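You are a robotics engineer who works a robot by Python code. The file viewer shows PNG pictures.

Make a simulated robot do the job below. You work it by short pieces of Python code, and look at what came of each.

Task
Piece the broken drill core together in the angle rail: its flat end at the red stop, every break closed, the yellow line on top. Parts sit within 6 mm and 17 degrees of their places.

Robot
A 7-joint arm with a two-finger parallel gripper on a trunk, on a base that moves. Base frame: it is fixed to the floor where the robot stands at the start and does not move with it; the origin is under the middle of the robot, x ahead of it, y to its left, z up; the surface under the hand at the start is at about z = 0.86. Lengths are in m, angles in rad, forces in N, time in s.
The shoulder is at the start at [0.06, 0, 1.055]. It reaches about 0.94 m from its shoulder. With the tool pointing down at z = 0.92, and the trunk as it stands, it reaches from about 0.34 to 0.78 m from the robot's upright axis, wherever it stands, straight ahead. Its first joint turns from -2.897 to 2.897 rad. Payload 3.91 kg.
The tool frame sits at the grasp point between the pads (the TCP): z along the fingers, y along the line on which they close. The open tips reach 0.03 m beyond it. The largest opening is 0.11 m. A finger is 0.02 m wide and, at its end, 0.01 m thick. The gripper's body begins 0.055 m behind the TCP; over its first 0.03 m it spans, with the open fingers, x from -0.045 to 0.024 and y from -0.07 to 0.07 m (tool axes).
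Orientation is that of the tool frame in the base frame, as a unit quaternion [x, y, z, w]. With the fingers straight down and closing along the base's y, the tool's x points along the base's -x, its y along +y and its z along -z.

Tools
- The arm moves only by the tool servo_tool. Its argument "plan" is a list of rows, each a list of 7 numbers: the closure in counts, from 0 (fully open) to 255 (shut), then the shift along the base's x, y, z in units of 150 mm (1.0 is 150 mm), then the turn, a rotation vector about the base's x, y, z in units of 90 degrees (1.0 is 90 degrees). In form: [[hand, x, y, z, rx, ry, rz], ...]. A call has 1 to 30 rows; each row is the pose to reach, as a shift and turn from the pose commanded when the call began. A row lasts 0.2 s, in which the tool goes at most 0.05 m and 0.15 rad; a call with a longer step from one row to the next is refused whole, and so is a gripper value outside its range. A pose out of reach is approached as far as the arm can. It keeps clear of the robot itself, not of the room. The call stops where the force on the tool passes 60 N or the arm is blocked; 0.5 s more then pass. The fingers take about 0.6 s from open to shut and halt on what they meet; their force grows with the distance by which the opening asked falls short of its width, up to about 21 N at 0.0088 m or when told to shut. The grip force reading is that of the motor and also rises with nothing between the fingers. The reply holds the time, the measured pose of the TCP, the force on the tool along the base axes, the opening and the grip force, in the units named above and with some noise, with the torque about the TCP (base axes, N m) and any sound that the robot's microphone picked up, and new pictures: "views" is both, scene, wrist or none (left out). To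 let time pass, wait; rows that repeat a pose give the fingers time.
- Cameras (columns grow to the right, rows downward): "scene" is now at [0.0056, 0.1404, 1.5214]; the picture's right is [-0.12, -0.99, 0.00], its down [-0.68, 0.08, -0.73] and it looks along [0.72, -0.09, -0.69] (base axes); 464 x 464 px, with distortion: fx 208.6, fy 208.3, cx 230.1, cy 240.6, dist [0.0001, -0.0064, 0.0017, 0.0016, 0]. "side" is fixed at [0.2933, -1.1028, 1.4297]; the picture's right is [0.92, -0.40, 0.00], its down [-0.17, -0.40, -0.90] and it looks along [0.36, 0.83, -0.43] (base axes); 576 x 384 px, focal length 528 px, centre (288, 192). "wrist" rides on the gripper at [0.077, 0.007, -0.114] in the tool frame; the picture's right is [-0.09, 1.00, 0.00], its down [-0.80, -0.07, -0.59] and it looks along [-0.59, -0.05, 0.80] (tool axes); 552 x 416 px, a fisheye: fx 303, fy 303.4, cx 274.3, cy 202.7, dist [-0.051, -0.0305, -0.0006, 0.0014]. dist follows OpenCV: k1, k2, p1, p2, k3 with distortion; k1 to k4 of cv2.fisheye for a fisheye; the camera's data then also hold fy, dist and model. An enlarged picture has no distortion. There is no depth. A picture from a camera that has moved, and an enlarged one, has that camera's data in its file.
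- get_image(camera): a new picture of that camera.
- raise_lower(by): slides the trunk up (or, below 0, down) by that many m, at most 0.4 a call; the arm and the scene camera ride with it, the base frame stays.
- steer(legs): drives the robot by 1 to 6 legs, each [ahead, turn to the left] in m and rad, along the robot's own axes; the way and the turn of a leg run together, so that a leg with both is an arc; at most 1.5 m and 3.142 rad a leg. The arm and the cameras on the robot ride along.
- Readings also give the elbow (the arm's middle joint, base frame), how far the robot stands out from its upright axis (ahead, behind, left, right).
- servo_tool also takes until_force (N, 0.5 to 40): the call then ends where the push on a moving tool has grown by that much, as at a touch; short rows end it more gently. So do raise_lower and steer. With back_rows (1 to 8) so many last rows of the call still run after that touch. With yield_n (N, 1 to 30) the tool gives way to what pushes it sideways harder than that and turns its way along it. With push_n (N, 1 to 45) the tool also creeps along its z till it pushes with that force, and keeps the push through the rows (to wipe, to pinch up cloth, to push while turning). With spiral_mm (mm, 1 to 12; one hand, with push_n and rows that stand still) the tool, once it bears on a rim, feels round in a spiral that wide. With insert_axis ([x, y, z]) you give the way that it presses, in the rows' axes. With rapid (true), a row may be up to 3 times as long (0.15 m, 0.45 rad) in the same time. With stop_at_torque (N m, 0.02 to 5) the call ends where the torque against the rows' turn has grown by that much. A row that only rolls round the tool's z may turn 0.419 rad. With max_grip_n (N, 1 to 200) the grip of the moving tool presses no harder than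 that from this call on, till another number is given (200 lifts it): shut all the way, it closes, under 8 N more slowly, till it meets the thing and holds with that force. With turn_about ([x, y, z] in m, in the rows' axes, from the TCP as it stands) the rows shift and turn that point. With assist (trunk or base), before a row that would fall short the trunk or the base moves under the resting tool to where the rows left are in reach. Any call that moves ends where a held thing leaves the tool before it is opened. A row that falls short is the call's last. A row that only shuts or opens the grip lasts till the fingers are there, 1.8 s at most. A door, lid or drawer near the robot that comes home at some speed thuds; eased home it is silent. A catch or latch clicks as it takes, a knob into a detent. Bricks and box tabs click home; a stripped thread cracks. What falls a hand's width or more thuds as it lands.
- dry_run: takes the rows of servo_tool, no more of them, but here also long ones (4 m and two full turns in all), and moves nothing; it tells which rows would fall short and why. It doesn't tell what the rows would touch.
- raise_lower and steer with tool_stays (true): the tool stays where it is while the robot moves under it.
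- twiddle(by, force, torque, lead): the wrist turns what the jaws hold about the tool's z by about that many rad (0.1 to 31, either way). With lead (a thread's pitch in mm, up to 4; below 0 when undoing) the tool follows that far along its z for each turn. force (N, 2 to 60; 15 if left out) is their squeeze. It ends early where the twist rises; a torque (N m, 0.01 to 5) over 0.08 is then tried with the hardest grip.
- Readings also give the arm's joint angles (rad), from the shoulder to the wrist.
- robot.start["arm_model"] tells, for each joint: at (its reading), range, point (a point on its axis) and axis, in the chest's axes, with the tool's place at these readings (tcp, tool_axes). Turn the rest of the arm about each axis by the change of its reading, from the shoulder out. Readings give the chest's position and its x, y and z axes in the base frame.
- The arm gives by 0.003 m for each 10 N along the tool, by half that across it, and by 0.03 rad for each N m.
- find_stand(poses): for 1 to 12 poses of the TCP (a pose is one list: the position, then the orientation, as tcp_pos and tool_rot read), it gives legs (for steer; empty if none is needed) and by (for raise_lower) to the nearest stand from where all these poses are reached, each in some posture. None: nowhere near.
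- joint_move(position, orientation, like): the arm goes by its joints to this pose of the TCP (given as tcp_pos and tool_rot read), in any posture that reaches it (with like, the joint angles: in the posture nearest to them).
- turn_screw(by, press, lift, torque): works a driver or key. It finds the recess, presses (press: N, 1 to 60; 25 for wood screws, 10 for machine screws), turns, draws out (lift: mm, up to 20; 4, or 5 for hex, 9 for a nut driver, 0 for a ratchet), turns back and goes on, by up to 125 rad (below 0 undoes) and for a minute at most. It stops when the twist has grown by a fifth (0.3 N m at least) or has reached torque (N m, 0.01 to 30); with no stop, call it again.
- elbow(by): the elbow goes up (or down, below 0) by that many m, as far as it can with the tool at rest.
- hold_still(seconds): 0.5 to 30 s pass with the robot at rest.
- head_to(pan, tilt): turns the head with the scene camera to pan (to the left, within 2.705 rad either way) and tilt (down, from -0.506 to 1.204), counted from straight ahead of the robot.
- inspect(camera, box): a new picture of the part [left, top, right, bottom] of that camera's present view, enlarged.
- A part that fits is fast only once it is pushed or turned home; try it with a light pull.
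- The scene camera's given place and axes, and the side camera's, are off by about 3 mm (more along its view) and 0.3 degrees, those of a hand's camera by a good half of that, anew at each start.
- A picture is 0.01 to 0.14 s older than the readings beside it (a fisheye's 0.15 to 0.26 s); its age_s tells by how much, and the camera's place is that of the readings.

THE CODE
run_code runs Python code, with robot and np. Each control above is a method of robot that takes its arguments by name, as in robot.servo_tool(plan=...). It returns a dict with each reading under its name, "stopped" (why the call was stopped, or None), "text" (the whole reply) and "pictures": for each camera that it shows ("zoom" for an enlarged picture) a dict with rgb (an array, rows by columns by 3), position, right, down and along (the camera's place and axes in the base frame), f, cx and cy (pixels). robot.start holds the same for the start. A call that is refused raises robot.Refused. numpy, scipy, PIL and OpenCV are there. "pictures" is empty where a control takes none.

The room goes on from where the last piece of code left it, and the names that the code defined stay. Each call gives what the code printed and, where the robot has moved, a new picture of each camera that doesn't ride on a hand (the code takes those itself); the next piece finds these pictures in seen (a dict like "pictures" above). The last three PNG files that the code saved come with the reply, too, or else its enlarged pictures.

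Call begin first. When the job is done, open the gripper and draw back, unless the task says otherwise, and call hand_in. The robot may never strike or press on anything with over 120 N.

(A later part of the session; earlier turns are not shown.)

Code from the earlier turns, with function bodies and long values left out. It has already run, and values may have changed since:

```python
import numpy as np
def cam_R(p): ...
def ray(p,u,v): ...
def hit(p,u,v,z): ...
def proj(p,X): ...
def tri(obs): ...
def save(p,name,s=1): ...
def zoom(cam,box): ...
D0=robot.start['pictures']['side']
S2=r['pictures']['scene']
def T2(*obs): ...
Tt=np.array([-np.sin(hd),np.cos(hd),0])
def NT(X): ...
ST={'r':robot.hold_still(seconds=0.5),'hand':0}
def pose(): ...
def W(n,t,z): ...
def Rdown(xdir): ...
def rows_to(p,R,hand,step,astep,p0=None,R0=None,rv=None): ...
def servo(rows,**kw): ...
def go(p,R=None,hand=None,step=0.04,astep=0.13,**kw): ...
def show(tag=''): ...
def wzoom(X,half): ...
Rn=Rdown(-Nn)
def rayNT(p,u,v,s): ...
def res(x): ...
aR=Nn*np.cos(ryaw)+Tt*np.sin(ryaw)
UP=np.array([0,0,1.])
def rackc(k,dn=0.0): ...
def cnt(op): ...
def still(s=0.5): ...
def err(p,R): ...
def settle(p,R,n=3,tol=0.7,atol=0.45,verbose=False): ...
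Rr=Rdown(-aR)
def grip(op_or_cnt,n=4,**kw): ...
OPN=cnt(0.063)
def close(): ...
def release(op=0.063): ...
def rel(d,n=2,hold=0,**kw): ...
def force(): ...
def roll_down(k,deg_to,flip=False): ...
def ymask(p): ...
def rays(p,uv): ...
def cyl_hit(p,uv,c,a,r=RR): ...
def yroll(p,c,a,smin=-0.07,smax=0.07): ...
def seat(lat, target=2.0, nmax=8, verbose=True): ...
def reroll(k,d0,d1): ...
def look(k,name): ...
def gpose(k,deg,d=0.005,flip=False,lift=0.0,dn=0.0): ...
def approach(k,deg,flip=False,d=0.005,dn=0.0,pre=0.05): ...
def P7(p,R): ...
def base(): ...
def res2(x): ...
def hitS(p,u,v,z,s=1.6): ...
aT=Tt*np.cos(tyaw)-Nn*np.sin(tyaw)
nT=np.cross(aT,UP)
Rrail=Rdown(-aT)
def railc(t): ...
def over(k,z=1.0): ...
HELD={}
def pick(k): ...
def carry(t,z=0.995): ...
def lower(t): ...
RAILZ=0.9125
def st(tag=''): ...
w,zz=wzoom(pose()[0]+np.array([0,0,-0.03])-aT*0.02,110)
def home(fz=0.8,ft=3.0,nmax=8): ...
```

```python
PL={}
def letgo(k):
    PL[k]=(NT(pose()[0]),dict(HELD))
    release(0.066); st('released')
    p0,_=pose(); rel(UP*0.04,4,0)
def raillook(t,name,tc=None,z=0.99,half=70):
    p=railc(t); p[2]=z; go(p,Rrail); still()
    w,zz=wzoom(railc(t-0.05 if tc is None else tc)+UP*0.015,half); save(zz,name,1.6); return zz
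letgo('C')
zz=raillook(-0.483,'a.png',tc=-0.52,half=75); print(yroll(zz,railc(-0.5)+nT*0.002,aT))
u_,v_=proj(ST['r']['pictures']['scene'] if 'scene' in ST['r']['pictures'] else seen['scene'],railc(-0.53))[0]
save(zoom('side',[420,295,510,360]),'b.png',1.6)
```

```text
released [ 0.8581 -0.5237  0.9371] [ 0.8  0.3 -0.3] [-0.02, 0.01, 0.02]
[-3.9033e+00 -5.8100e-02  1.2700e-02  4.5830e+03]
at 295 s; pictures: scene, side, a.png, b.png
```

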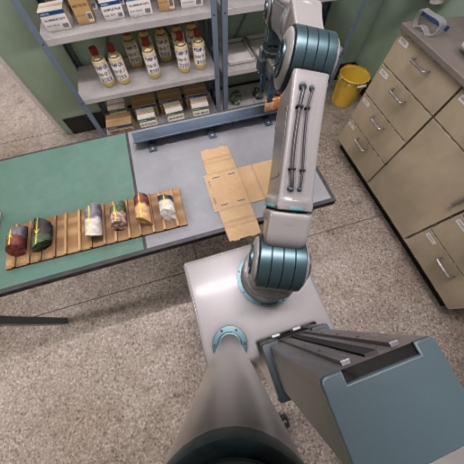

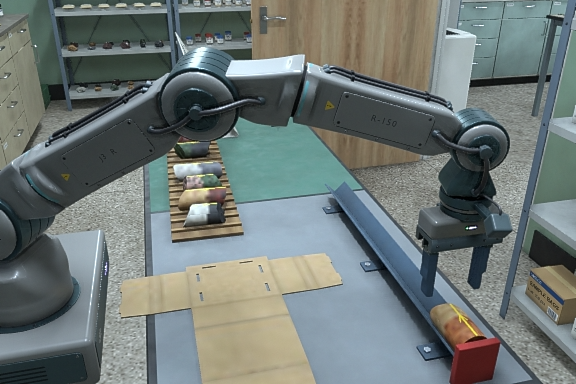

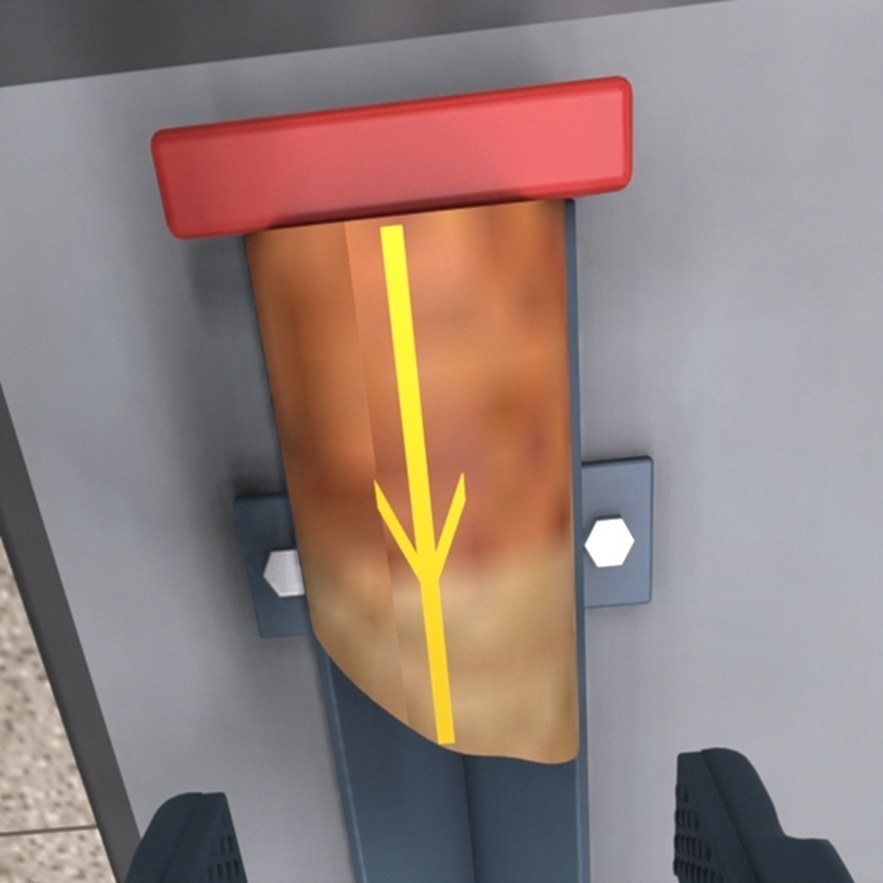

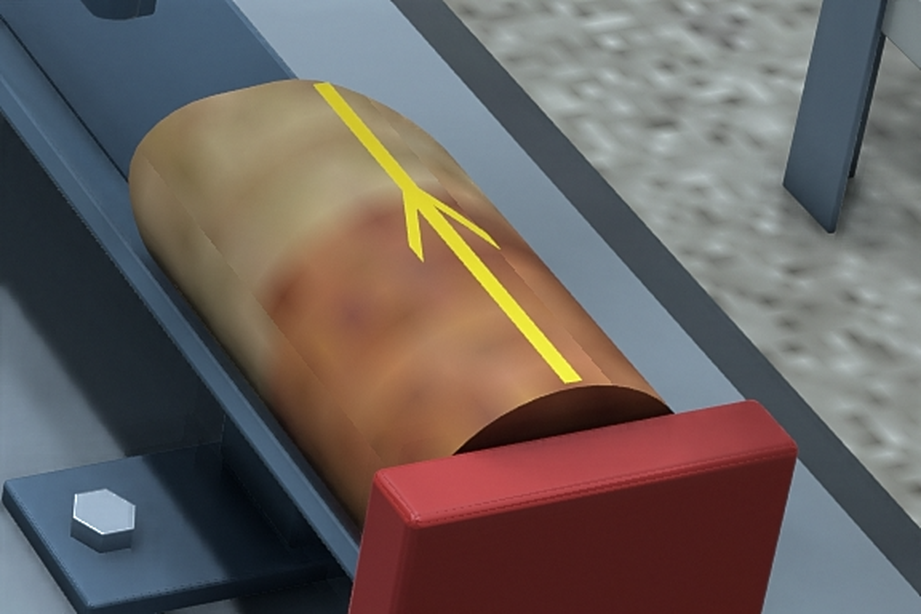

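```python
TAIL=dict(C=0.0311,F=-0.0402,A=-0.0248,D=0.0441,G=-0.0314,B=0.0425,E=0.0294)
def target(prev_end):
    return prev_end+0.002+abs(TAIL[HELD['k']]-HELD['s'])
def lower(t):
    zs=RAILZ+HELD['h']; p=railc(t); p[2]=zs+0.025
    r=go(p,Rrail,step=0.012,until_force=4)
    if r['stopped']: show('early'); return False
    settle(p,Rrail,n=1,tol=1.2)
    p[2]=zs+0.009; r=go(p,Rrail,step=0.004,until_force=4)
    if r['stopped']: show('early'); return False
    p[2]=zs+0.0022; p0,_=pose(); r=rel(p-p0,5,1,until_force=4); show('low'); print('seat z',zs,'N',NT(p)[0])
    return not r['stopped']
def handview(name,half=110):
    w,zz=wzoom(pose()[0]+np.array([0,0,-0.015])-aT*0.035,half); save(zz,name,1.6); return zz
zz=over('F'); save(zz,'a.png',1.6)
pick('F'); tF=target(-0.4873); print('target',tF)
carry(tF+0.02); ok=lower(tF+0.02); handview('b.png',90)
```

```text
over t 299.2 NTz [0.5443 0.0528 0.9987] x [-1.     0.024 -0.004] z [ 0.004  0.    -1.   ] F [ 0.1 -0.5  0.3] open 0.0633 grip 0.0 q [-0.682, 0.311, 0.093, 1.972, -0.04, 0.857, 0.822]
F [-3.6932e+00 -3.9500e-02  4.5600e-02  2.4060e+03]
  settled [-1.  -1.   0.6] [ 0.11  0.01 -0.1 ]
down t 303.3 NTz [0.5446 0.0502 0.9157] x [-1.    0.03  0.  ] z [-0.     0.002 -1.   ] F [-0.1  0.6 -1.1] open 0.0633 grip 0.0 q [-0.691, 0.459, 0.08, 2.039, -0.056, 0.646, 0.838]
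  err [ 0.3 -2.  -0.8] [ 0.11  0.01 -0.1 ]
closed t 305.8 NTz [0.5446 0.0507 0.9154] x [-1.     0.03   0.002] z [-0.002 -0.002 -1.   ] F [ 1.  -0.  -0.3] open 0.0475 grip 20.7 q [-0.693, 0.461, 0.08, 2.037, -0.058, 0.649, 0.841]
{'k': 'F', 'h': np.float64(0.023399999999999976), 's': np.float64(-0.003614247497268624)}
lift t 306.7 NTz [0.5438 0.0518 0.9277] x [-1.     0.03   0.002] z [-0.002 -0.    -1.   ] F [ 0.3  0.1 -3.3] open 0.0475 grip 20.9 q [-0.691, 0.436, 0.082, 2.032, -0.054, 0.677, 0.838]
torque [0.01, 0.02, 0.0]
up t 308.3 NTz [0.5452 0.0517 0.9962] x [-1.     0.03   0.004] z [-0.004 -0.002 -1.   ] F [ 1.1  0.2 -3.6] open 0.0475 grip 21.0 q [-0.681, 0.319, 0.093, 1.97, -0.037, 0.857, 0.824]
target -0.4487142474972686
carried t 313.3 NTz [ 0.8543 -0.4277  0.994 ] x [-0.004 -1.    -0.003] z [-0.     0.003 -1.   ] F [-0.8  0.2 -4.3] open 0.0475 grip 21.0 q [0.38, 0.864, 0.223, 1.04, -0.175, 1.255, -1.745]
  settled [ 0.8 -2.1  2.3] [-0.17  0.15  0.03]
low t 318.9 NTz [ 0.8551 -0.431   0.9383] x [-0.007 -1.     0.003] z [ 0.    -0.003 -1.   ] F [-0.5  1.3 -3.9] open 0.0475 grip 20.8 q [0.382, 0.916, 0.215, 1.101, -0.188, 1.138, -1.738]
seat z 0.9359 N 0.8566
at 319 s; pictures: scene, side, a.png, b.png
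```

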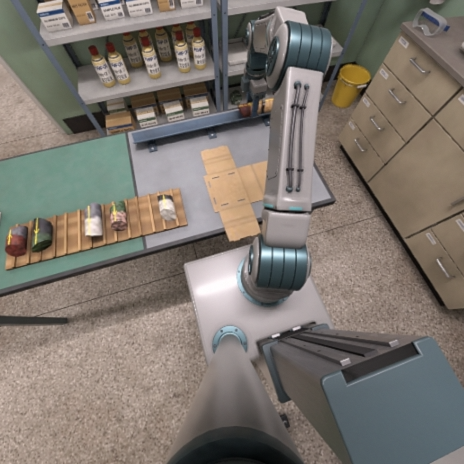

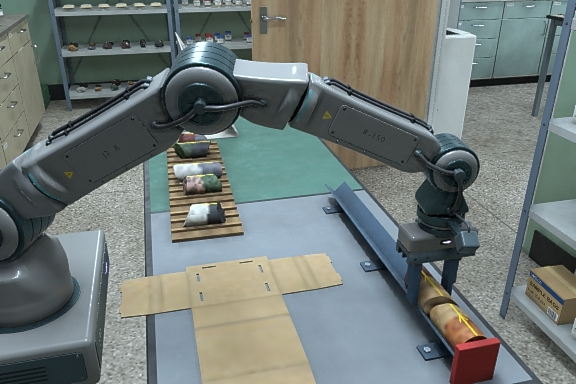

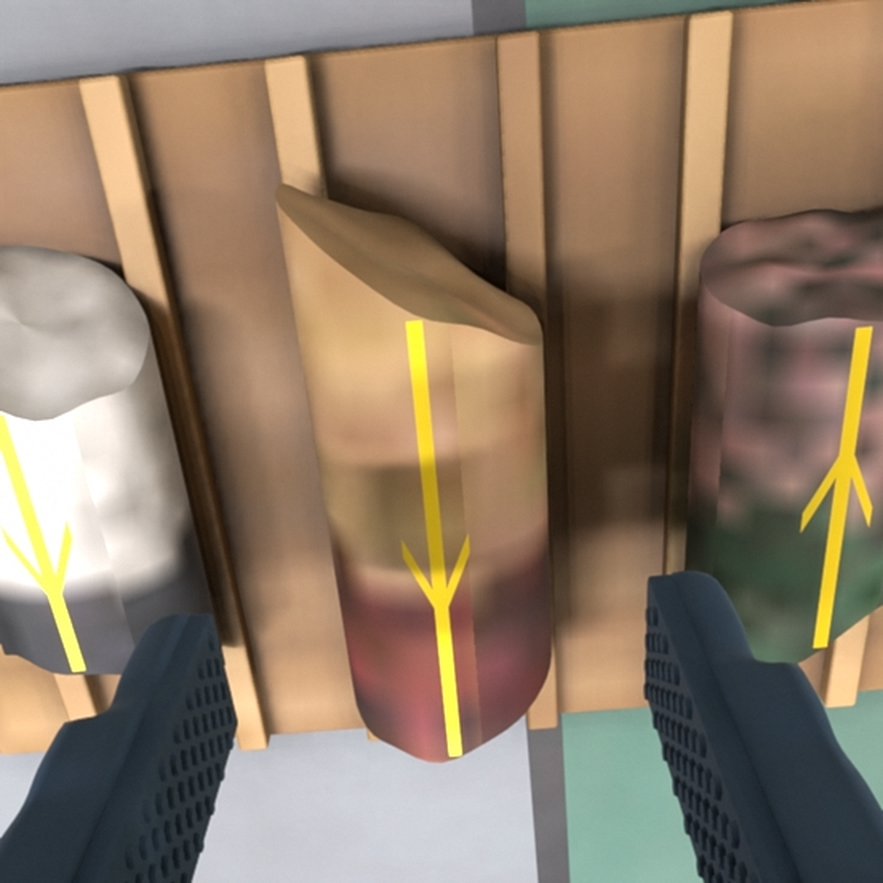

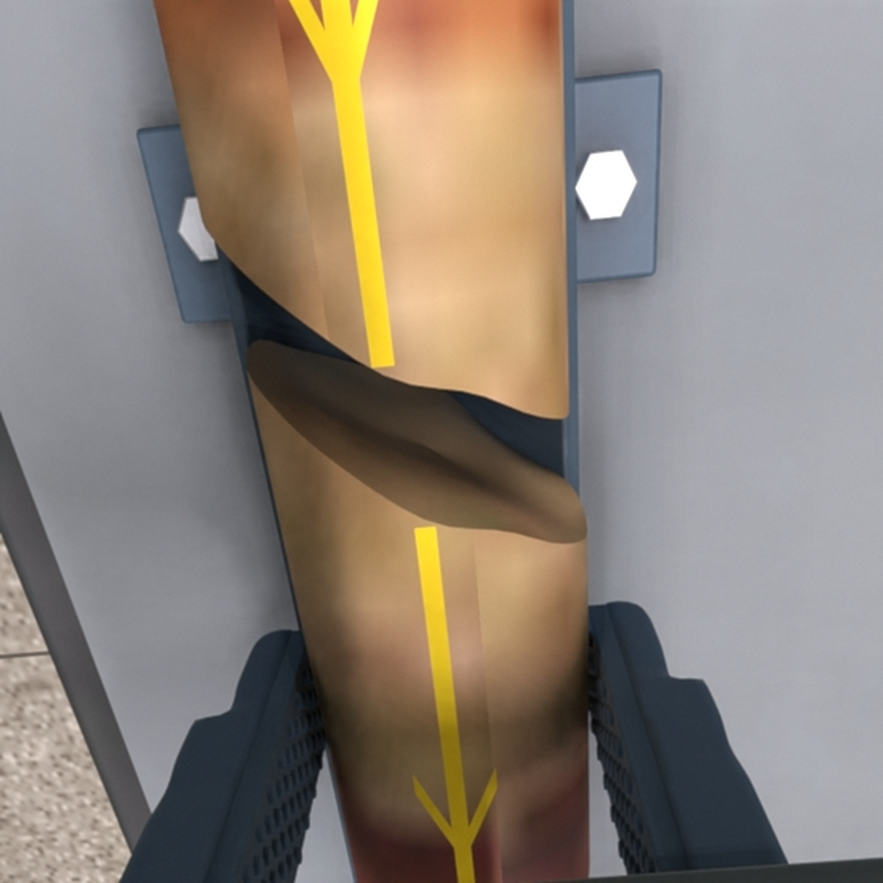

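```python
def slide(t):
    zs=RAILZ+HELD['h']
    p=railc(t+0.005); p[2]=zs+0.002; p0,_=pose()
    r=rel(p-p0,max(4,int(np.linalg.norm(p-p0)/0.002)),1,until_force=4); st('near')
    if not r['stopped']:
        r=rel(-aT*0.009,9,1,until_force=4); st('touch')
slide(tF); home(); handview('a.png',80)
```

```text
near [ 0.8574 -0.4428  0.9371] [ 0.2  0.  -3.9] [0.01, 0.02, 0.01]
STOPPED: stopped in row 9: the force on the tool changed by as much as was asked; the commanded pose now lies on the row's line, as far along as the tool got
touch [ 0.8563 -0.4465  0.9375] [ 1.4  1.8 -5.3] [0.0, 0.03, 0.01]
   home [ 0.8563 -0.4465  0.9375] [ 0.9  2.  -4.6] [0.03, -0.01, 0.06]
   home [ 0.8566 -0.4467  0.937 ] [ 0.9  2.3 -4.2] [-0.04, 0.02, 0.04]
   home [ 0.8576 -0.4478  0.9359] [ 1.2  1.7 -2.5] [-0.04, 0.03, 0.01]
   home [ 0.8576 -0.4478  0.9358] [-0.5  3.1 -1.5] [-0.05, 0.04, -0.01]
   home [ 0.8576 -0.4478  0.9358] [0.2 3.9 0.6] [-0.03, 0.02, 0.06]
at 330 s; pictures: scene, side, a.png
```

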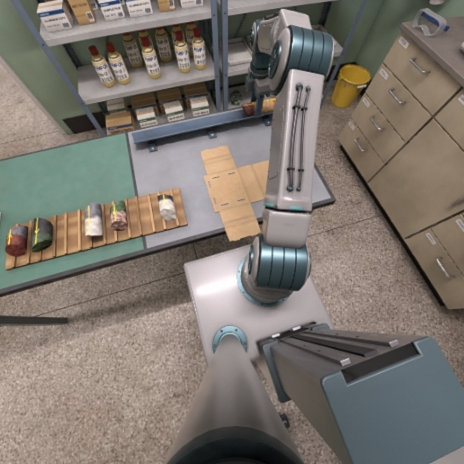

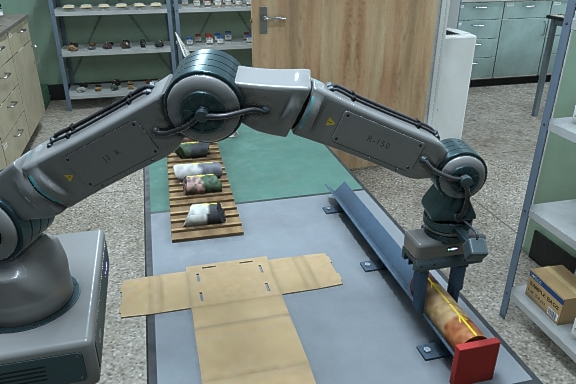

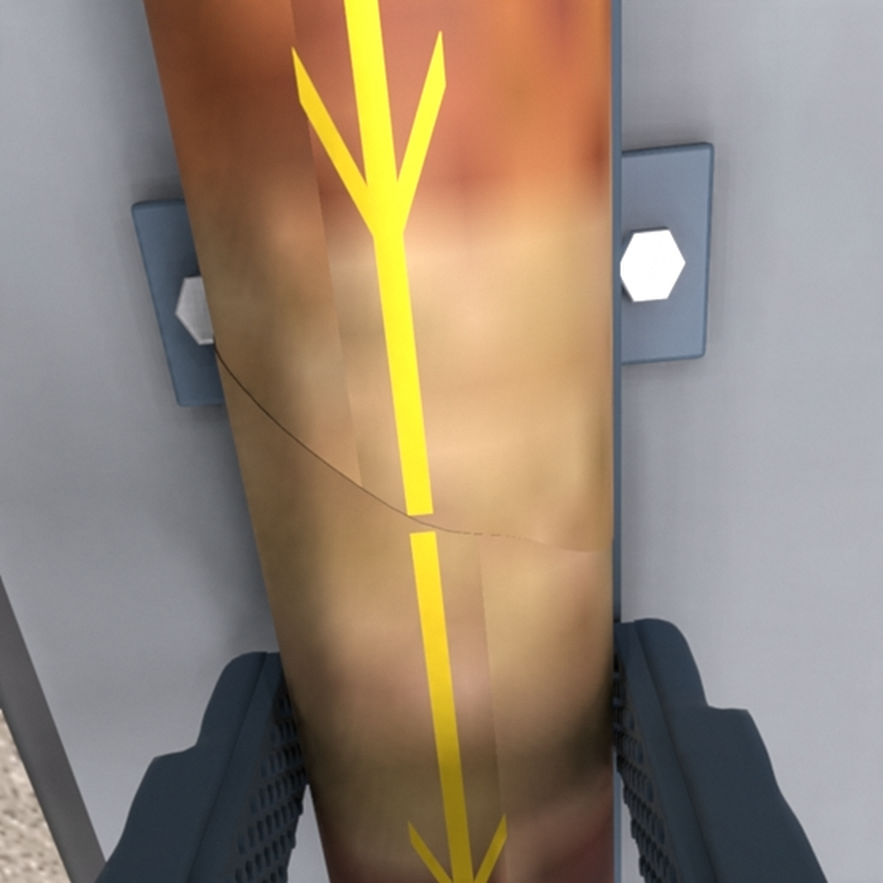

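```python
letgo('F')
zz=raillook(-0.41,'a.png',tc=-0.44,half=85); print(yroll(zz,railc(-0.44)+nT*0.002,aT,-0.03,0.07))
go(W(0.60,-0.25,1.15),Rn); show()
n,t,h,_=base()
r=robot.steer(legs=[[-0.107,0],[0,float(np.pi/2-h)],[0.125,0],[0,float(-np.pi/2)]]); ST['r']=r; print(r['stopped'],base())
```

```text
released [ 0.8577 -0.4482  0.9358] [-0.5 -0.1  0.5] [-0.03, 0.0, 0.01]
[-1.9149e+00 -2.9800e-02  4.5700e-02  2.9360e+03]
 t 338.3 NTz [ 0.5999 -0.2499  1.1481] x [-1.    -0.006  0.002] z [-0.002 -0.    -1.   ] F [ 0.4  0.5 -0.3] open 0.0663 grip 0.0 q [0.072, -0.01, 0.08, 1.92, 0.003, 1.232, 0.002]
None (np.float64(0.05734928673182816), np.float64(-0.1277969847506214), np.float64(-0.06086075250830811), (0.0328, -0.1374, -0.215))
at 348 s; pictures: scene, side, a.png
```

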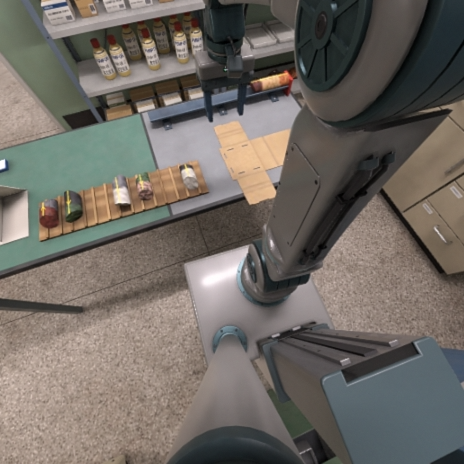

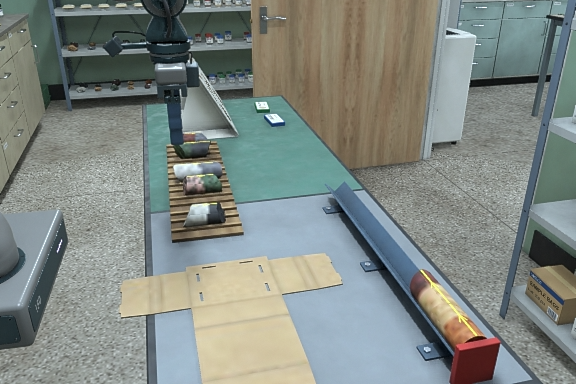

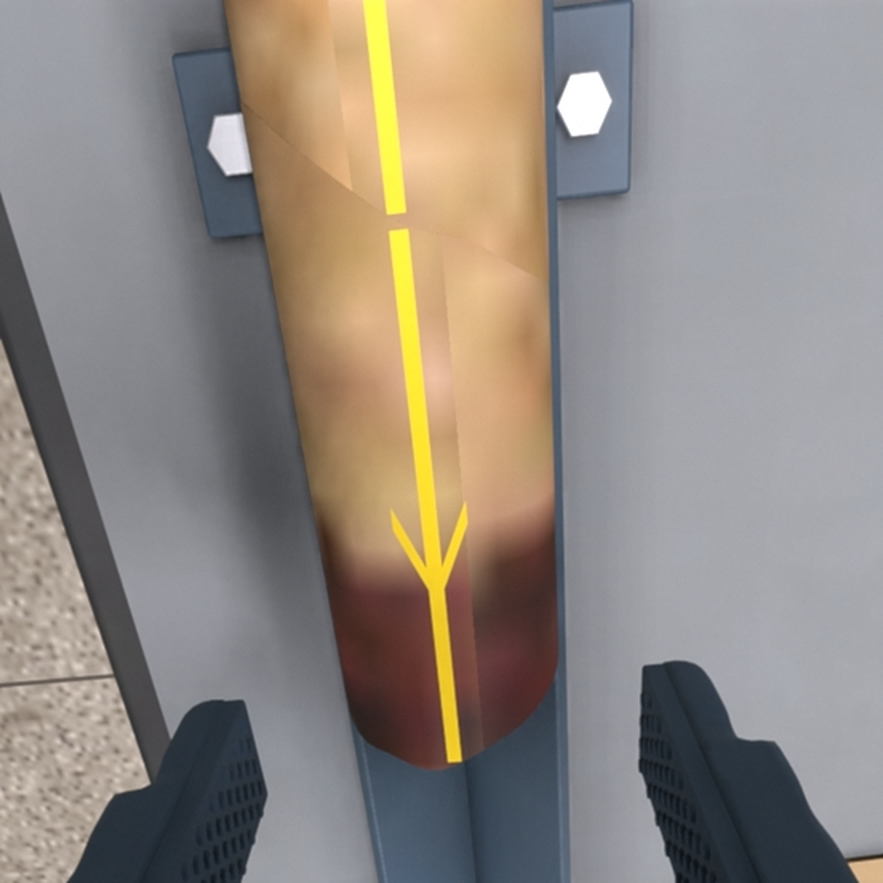

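```python
n,t,h,_=base()
r=robot.steer(legs=[[0,float(-h)]]); ST['r']=r; print(r['stopped'],base())
n,t,h,_=base()
r=robot.steer(legs=[[float(0.165-n),0]]); ST['r']=r; print(r['stopped'],base())
go(W(0.555,0.38,1.02),Rr); still(); show()
r=robot.head_to(pan=0.9,tilt=0.9); ST['r']=r; S6=r['pictures']['scene']
u_,v_=proj(S6,W(0.55,0.48,1.03))[0]
Z6=zoom('scene',[u_-80,v_-80,u_+80,v_+80]); save(Z6,'a.png',2)
w=robot.get_image(camera='wrist')['pictures']['wrist']; save(w,'b.png',1.6); W6=w
Z7=zoom('side',[150,15,270,155]); save(Z7,'c.png',1.6)
```

```text
None (np.float64(0.057364675339253046), np.float64(-0.1278957936103533), np.float64(-0.00042263926101215876), (0.0361, -0.1339, -0.154))
None (np.float64(0.16561145269303182), np.float64(-0.12631934427039934), np.float64(-0.000817833624726344), (0.1406, -0.1477, -0.154))
 t 354.6 NTz [0.5545 0.3812 1.0197] x [-1.     0.024  0.002] z [-0.002 -0.    -1.   ] F [ 0.3 -0.4  1.3] open 0.0663 grip 0.0 q [-0.778, 0.709, 0.368, 1.283, -0.253, 1.197, 1.18]
at 356 s; pictures: scene, side, a.png, b.png, c.png
```

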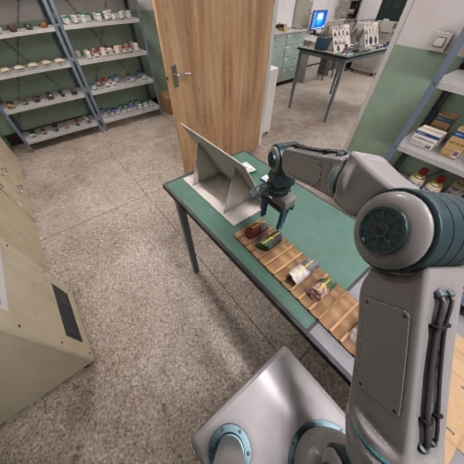

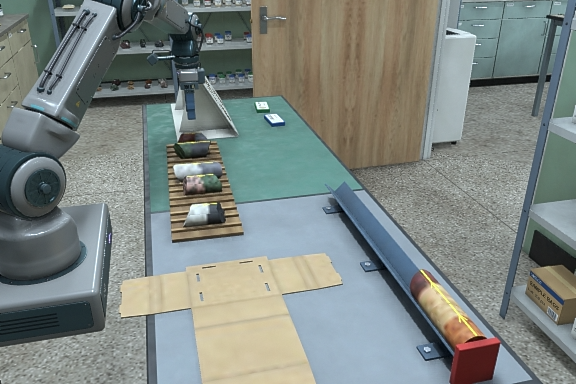

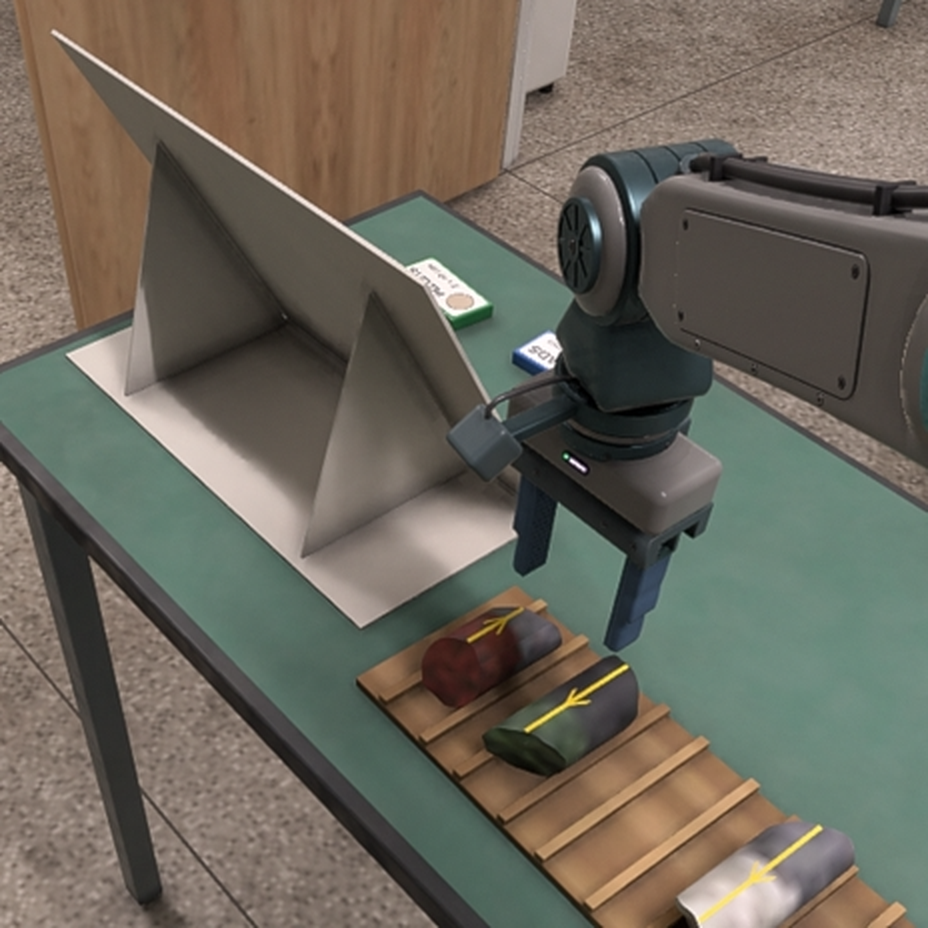

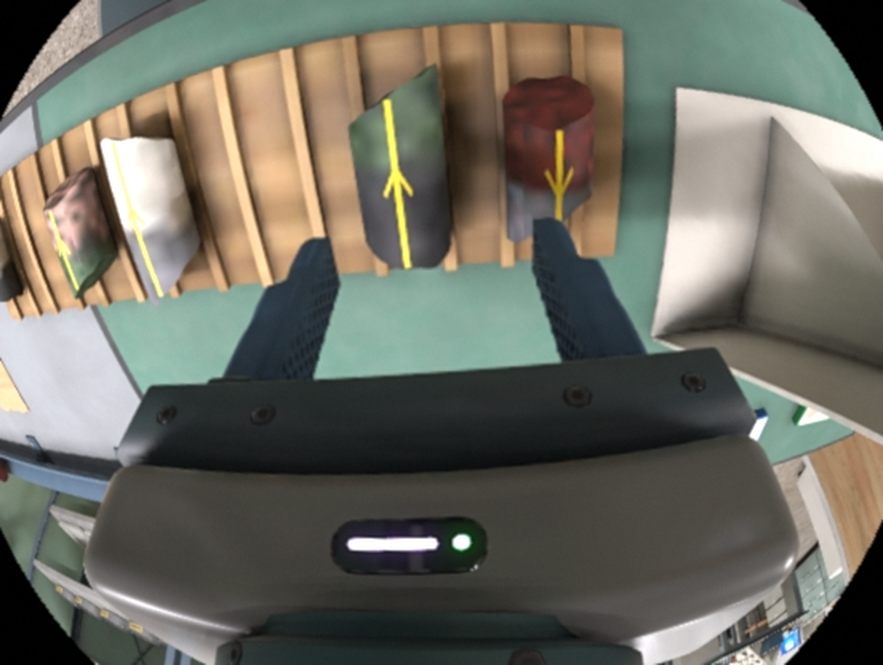

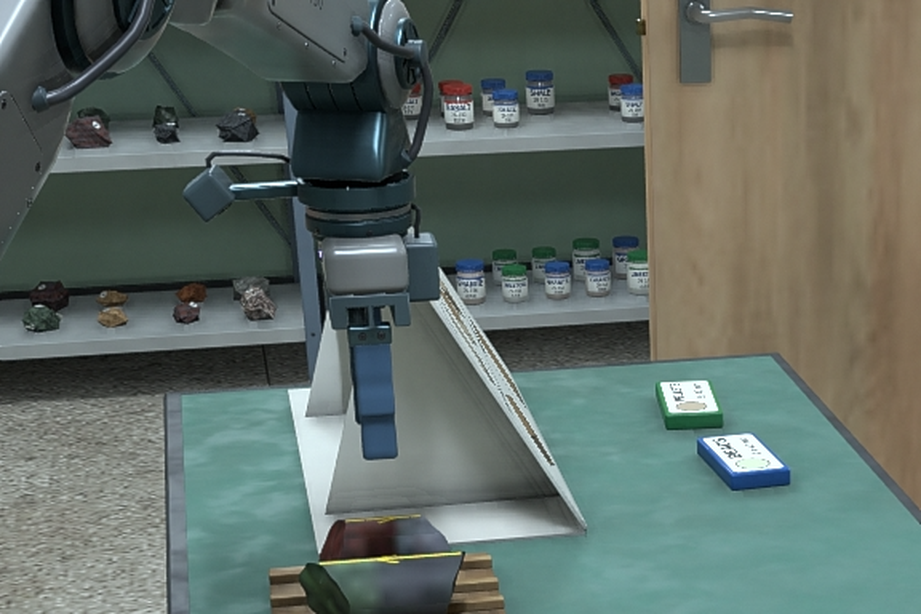

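```python
for nm,o in {'top corner':[(Z6,424,288,2),(S2,252,141,2)],'far top corner':[(Z6,54,31,2),(D0,176,33,1)],'base corner':[(Z6,360,627,2),(S2,305,302,2),(W6,677,87,1.6)]}.items():
    X,e=T2(*o); print(nm,NT(X),e)
```

```text
top corner [0.5518 0.5291 1.1273] [array([-0.4, -1.6]), array([0.6, 0.7])]
far top corner [0.5641 0.9617 1.1203] [array([-0. ,  0.2]), array([-0., -0.])]
base corner [0.5149 0.5318 0.8679] [array([ 1.3, -1. ]), array([0.9, 0.7]), array([ 3.5, -0.7])]
at 356 s; pictures: none, as the robot has not moved
```

```python
p,R,u=gpose('A',0,dn=-0.003); p=p.copy(); p[2]=0.975
q=p-Tt*0.05; go(q,R,hand=OPN)
r=go(p,R,step=0.005,until_force=3); still(); show('over')
w,zz=wzoom(rackc('A'),80); print(yroll(zz,rackc('A'),aR)); save(zz,'a.png',1.6)
u_,v_=proj(S6,W(0.55,0.48,1.03))[0]
save(zoom('scene',[u_-60,v_-60,u_+60,v_+60]),'b.png',2)
```

```text
over t 360.6 NTz [0.5562 0.4391 0.9775] x [-1.     0.03  -0.001] z [ 0.002  0.006 -1.   ] F [-0.3  0.5 -0.1] open 0.0639 grip 0.0 q [-0.878, 0.89, 0.335, 1.066, -0.276, 1.22, 1.22]
[ 1.251e+00 -2.570e-02  2.260e-02  1.291e+03]
at 361 s; pictures: scene, side, a.png, b.png
```

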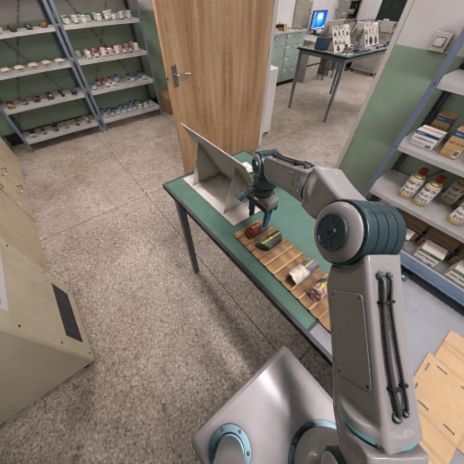

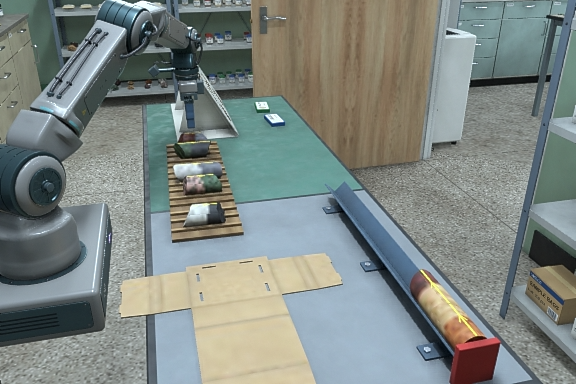

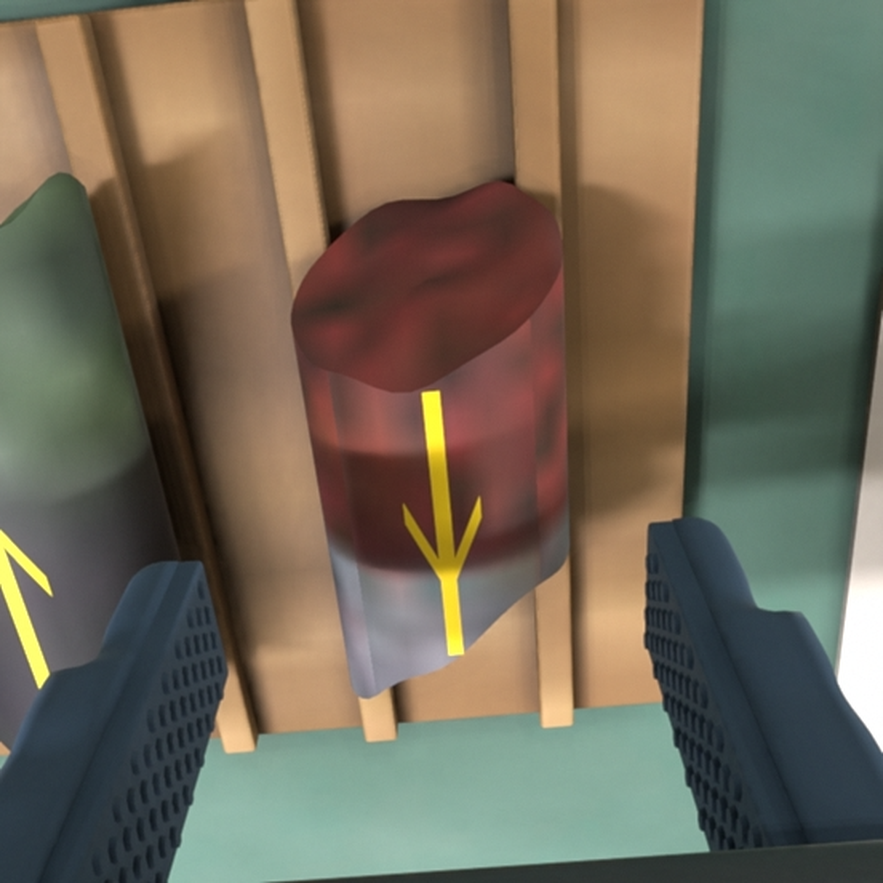

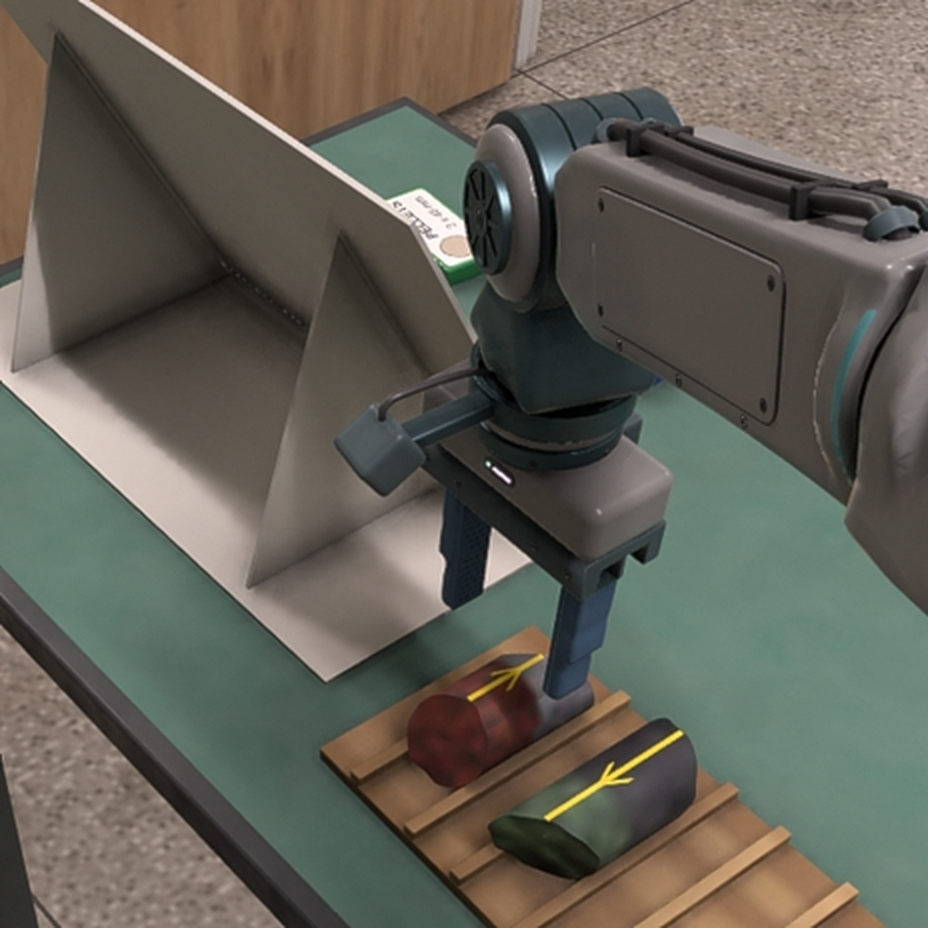

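```python
TAIL['A']=-0.0255
pick('A'); p0,R0=pose(); go(p0-Tt*0.10,R0,step=0.02)
robot.head_to(pan=0.0,tilt=0.95)
tA=target(-0.3943); print('target',tA)
carry(tA+0.04); ok=lower(tA+0.04); handview('a.png',100)
```

```text
settled [ 0.1  0.3 -0.9] [-0.22 -0.13  0.36]
down t 364.5 NTz [0.5551 0.4427 0.9159] x [-0.999  0.034  0.004] z [-0.004 -0.    -1.   ] F [ 0.4 -0.4 -0.4] open 0.0639 grip 0.0 q [-0.873, 0.967, 0.347, 1.101, -0.312, 1.124, 1.248]
  err [-0.1  1.  -0.6] [-0.01  0.23 -0.33]
closed t 367.0 NTz [0.5546 0.4428 0.9158] x [-0.999  0.036  0.   ] z [ 0.  0. -1.] F [ 0.1 -0.4  0. ] open 0.0475 grip 20.8 q [-0.874, 0.965, 0.346, 1.105, -0.314, 1.119, 1.251]
{'k': 'A', 'h': np.float64(0.023799999999999932), 's': np.float64(-0.004617940303659546)}
lift t 368.0 NTz [0.555  0.4434 0.928 ] x [-0.999  0.036  0.   ] z [ 0.  0. -1.] F [ 0.5 -0.5 -3.3] open 0.0475 grip 20.5 q [-0.874, 0.953, 0.347, 1.094, -0.309, 1.141, 1.246]
torque [0.01, -0.01, 0.04]
up t 369.6 NTz [0.5546 0.4409 0.995 ] x [-1.     0.026  0.002] z [-0.002 -0.    -1.   ] F [ 0.   0.6 -3.6] open 0.0475 grip 20.7 q [-0.876, 0.883, 0.356, 1.03, -0.284, 1.272, 1.218]
target -0.37141794030365954
carried t 378.8 NTz [ 0.8562 -0.3314  0.9943] x [-0.007 -1.    -0.004] z [-0.002  0.004 -1.   ] F [ 1.4 -0.4 -3.2] open 0.0475 grip 20.0 q [0.571, 0.946, 0.585, 0.981, -0.476, 1.333, -1.644]
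  settled [-0.8 -0.5  1.6] [-0.37 -0.43  0.19]
low t 384.4 NTz [ 0.8564 -0.3323  0.9395] x [-0.008 -1.    -0.005] z [-0.006  0.005 -1.   ] F [ 0.2  0.3 -2.3] open 0.0475 grip 20.8 q [0.569, 0.998, 0.56, 1.038, -0.492, 1.229, -1.625]
seat z 0.9362999999999999 N 0.8571
at 384 s; pictures: scene, side, a.png
```

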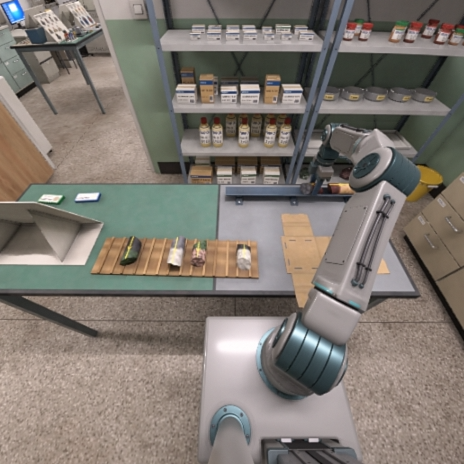

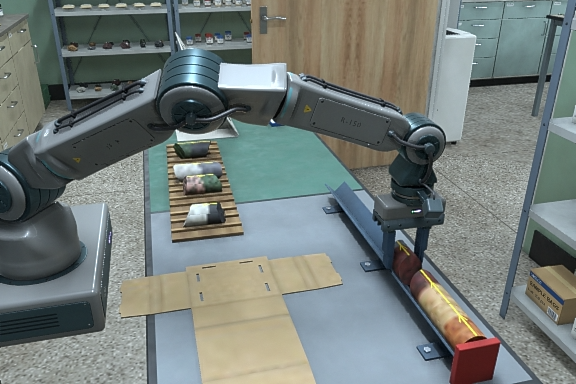

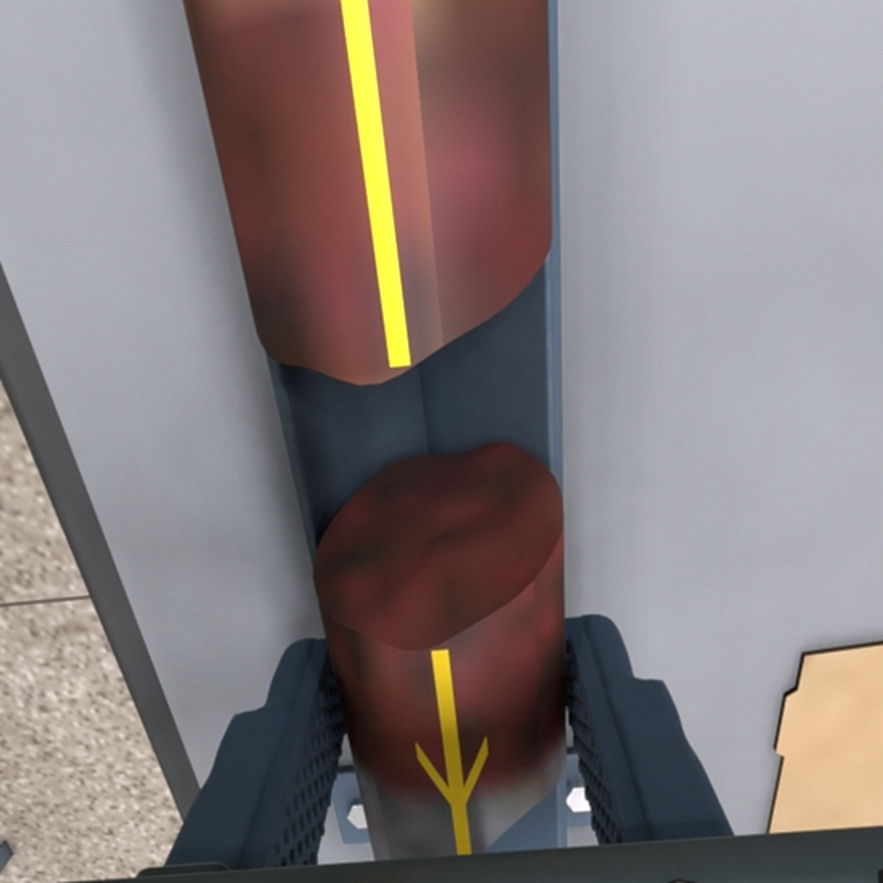

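```python
slide(tA); home(); handview('a.png',80)
```

```text
near [ 0.8584 -0.3657  0.9394] [-0.2 -0.1 -4. ] [-0.01, -0.01, 0.01]
touch [ 0.8581 -0.3722  0.9375] [ 1.5  4.  -3.8] [-0.03, 0.0, -0.02]
   home [ 0.8581 -0.3722  0.9375] [ 0.8  4.1 -3.3] [0.0, 0.01, 0.01]
   home [ 0.8581 -0.3723  0.9372] [-2.1  4.9 -1.6] [-0.05, 0.03, -0.06]
   home [ 0.8578 -0.3725  0.937 ] [ 0.   3.6 -1.3] [-0.02, 0.01, -0.01]
   home [ 0.8578 -0.3725  0.937 ] [ 1.2  4.3 -1.4] [-0.03, -0.02, 0.0]
   home [ 0.8581 -0.3722  0.9365] [1.  4.3 1.1] [-0.01, -0.02, 0.02]
at 397 s; pictures: scene, side, a.png
```

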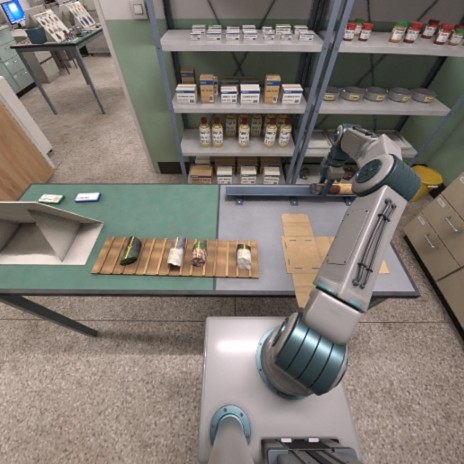

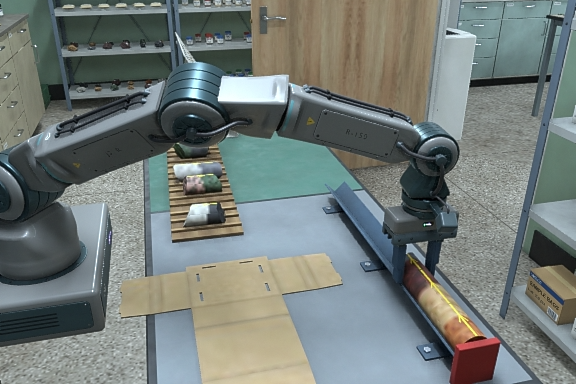

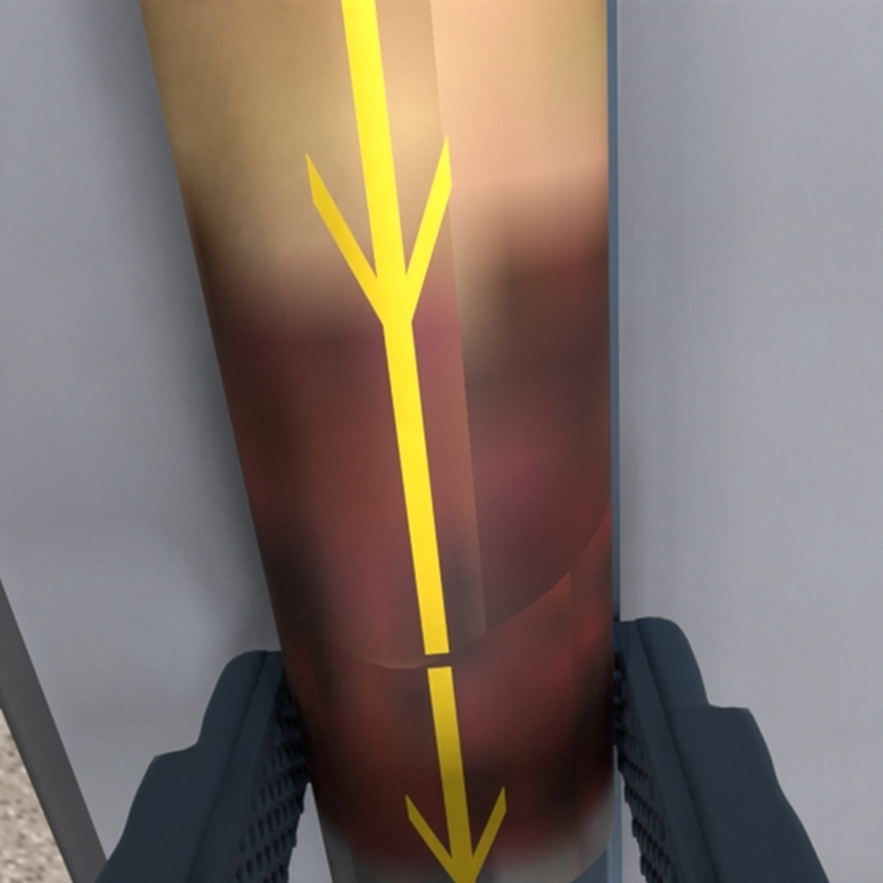

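```python
RAILN=0.8569
letgo('A')
zz=raillook(-0.345,'a.png',tc=-0.38,half=85); y=yroll(zz,railc(-0.37)+nT*0.002,aT,-0.03,0.07); print(y)
endA=-0.37+y[2]; print('end',endA)
go(W(0.70,-0.1,1.02),Rrail)
r=robot.elbow(by=0.04); ST['r']=r; show('elbow')
zz=over('D'); save(zz,'b.png',1.6)
```

```text
released [ 0.8577 -0.3721  0.9364] [ 0.  -0.7  0.7] [-0.01, 0.02, 0.03]
[ 3.610e-01 -2.980e-02  2.750e-02  2.067e+03]
end -0.34249999999999997
elbow t 405.0 NTz [ 0.699  -0.0981  1.0216] x [-0.001 -1.    -0.003] z [-0.     0.003 -1.   ] F [ 0.4 -1.3 -0.2] open 0.0664 grip 0.1 q [0.37, 0.403, 0.539, 1.831, -0.243, 0.974, -1.3]
over t 408.8 NTz [0.5463 0.2057 0.9978] x [ 1.    -0.028  0.003] z [ 0.004  0.006 -1.   ] F [ 0.  -0.1  0. ] open 0.0635 grip 0.1 q [-0.084, 0.52, 0.929, 1.902, -0.504, 0.963, -1.868]
D [ 1.12283e+01 -5.71000e-02  4.51000e-02  2.46300e+03]
at 409 s; pictures: scene, side, a.png, b.png
```

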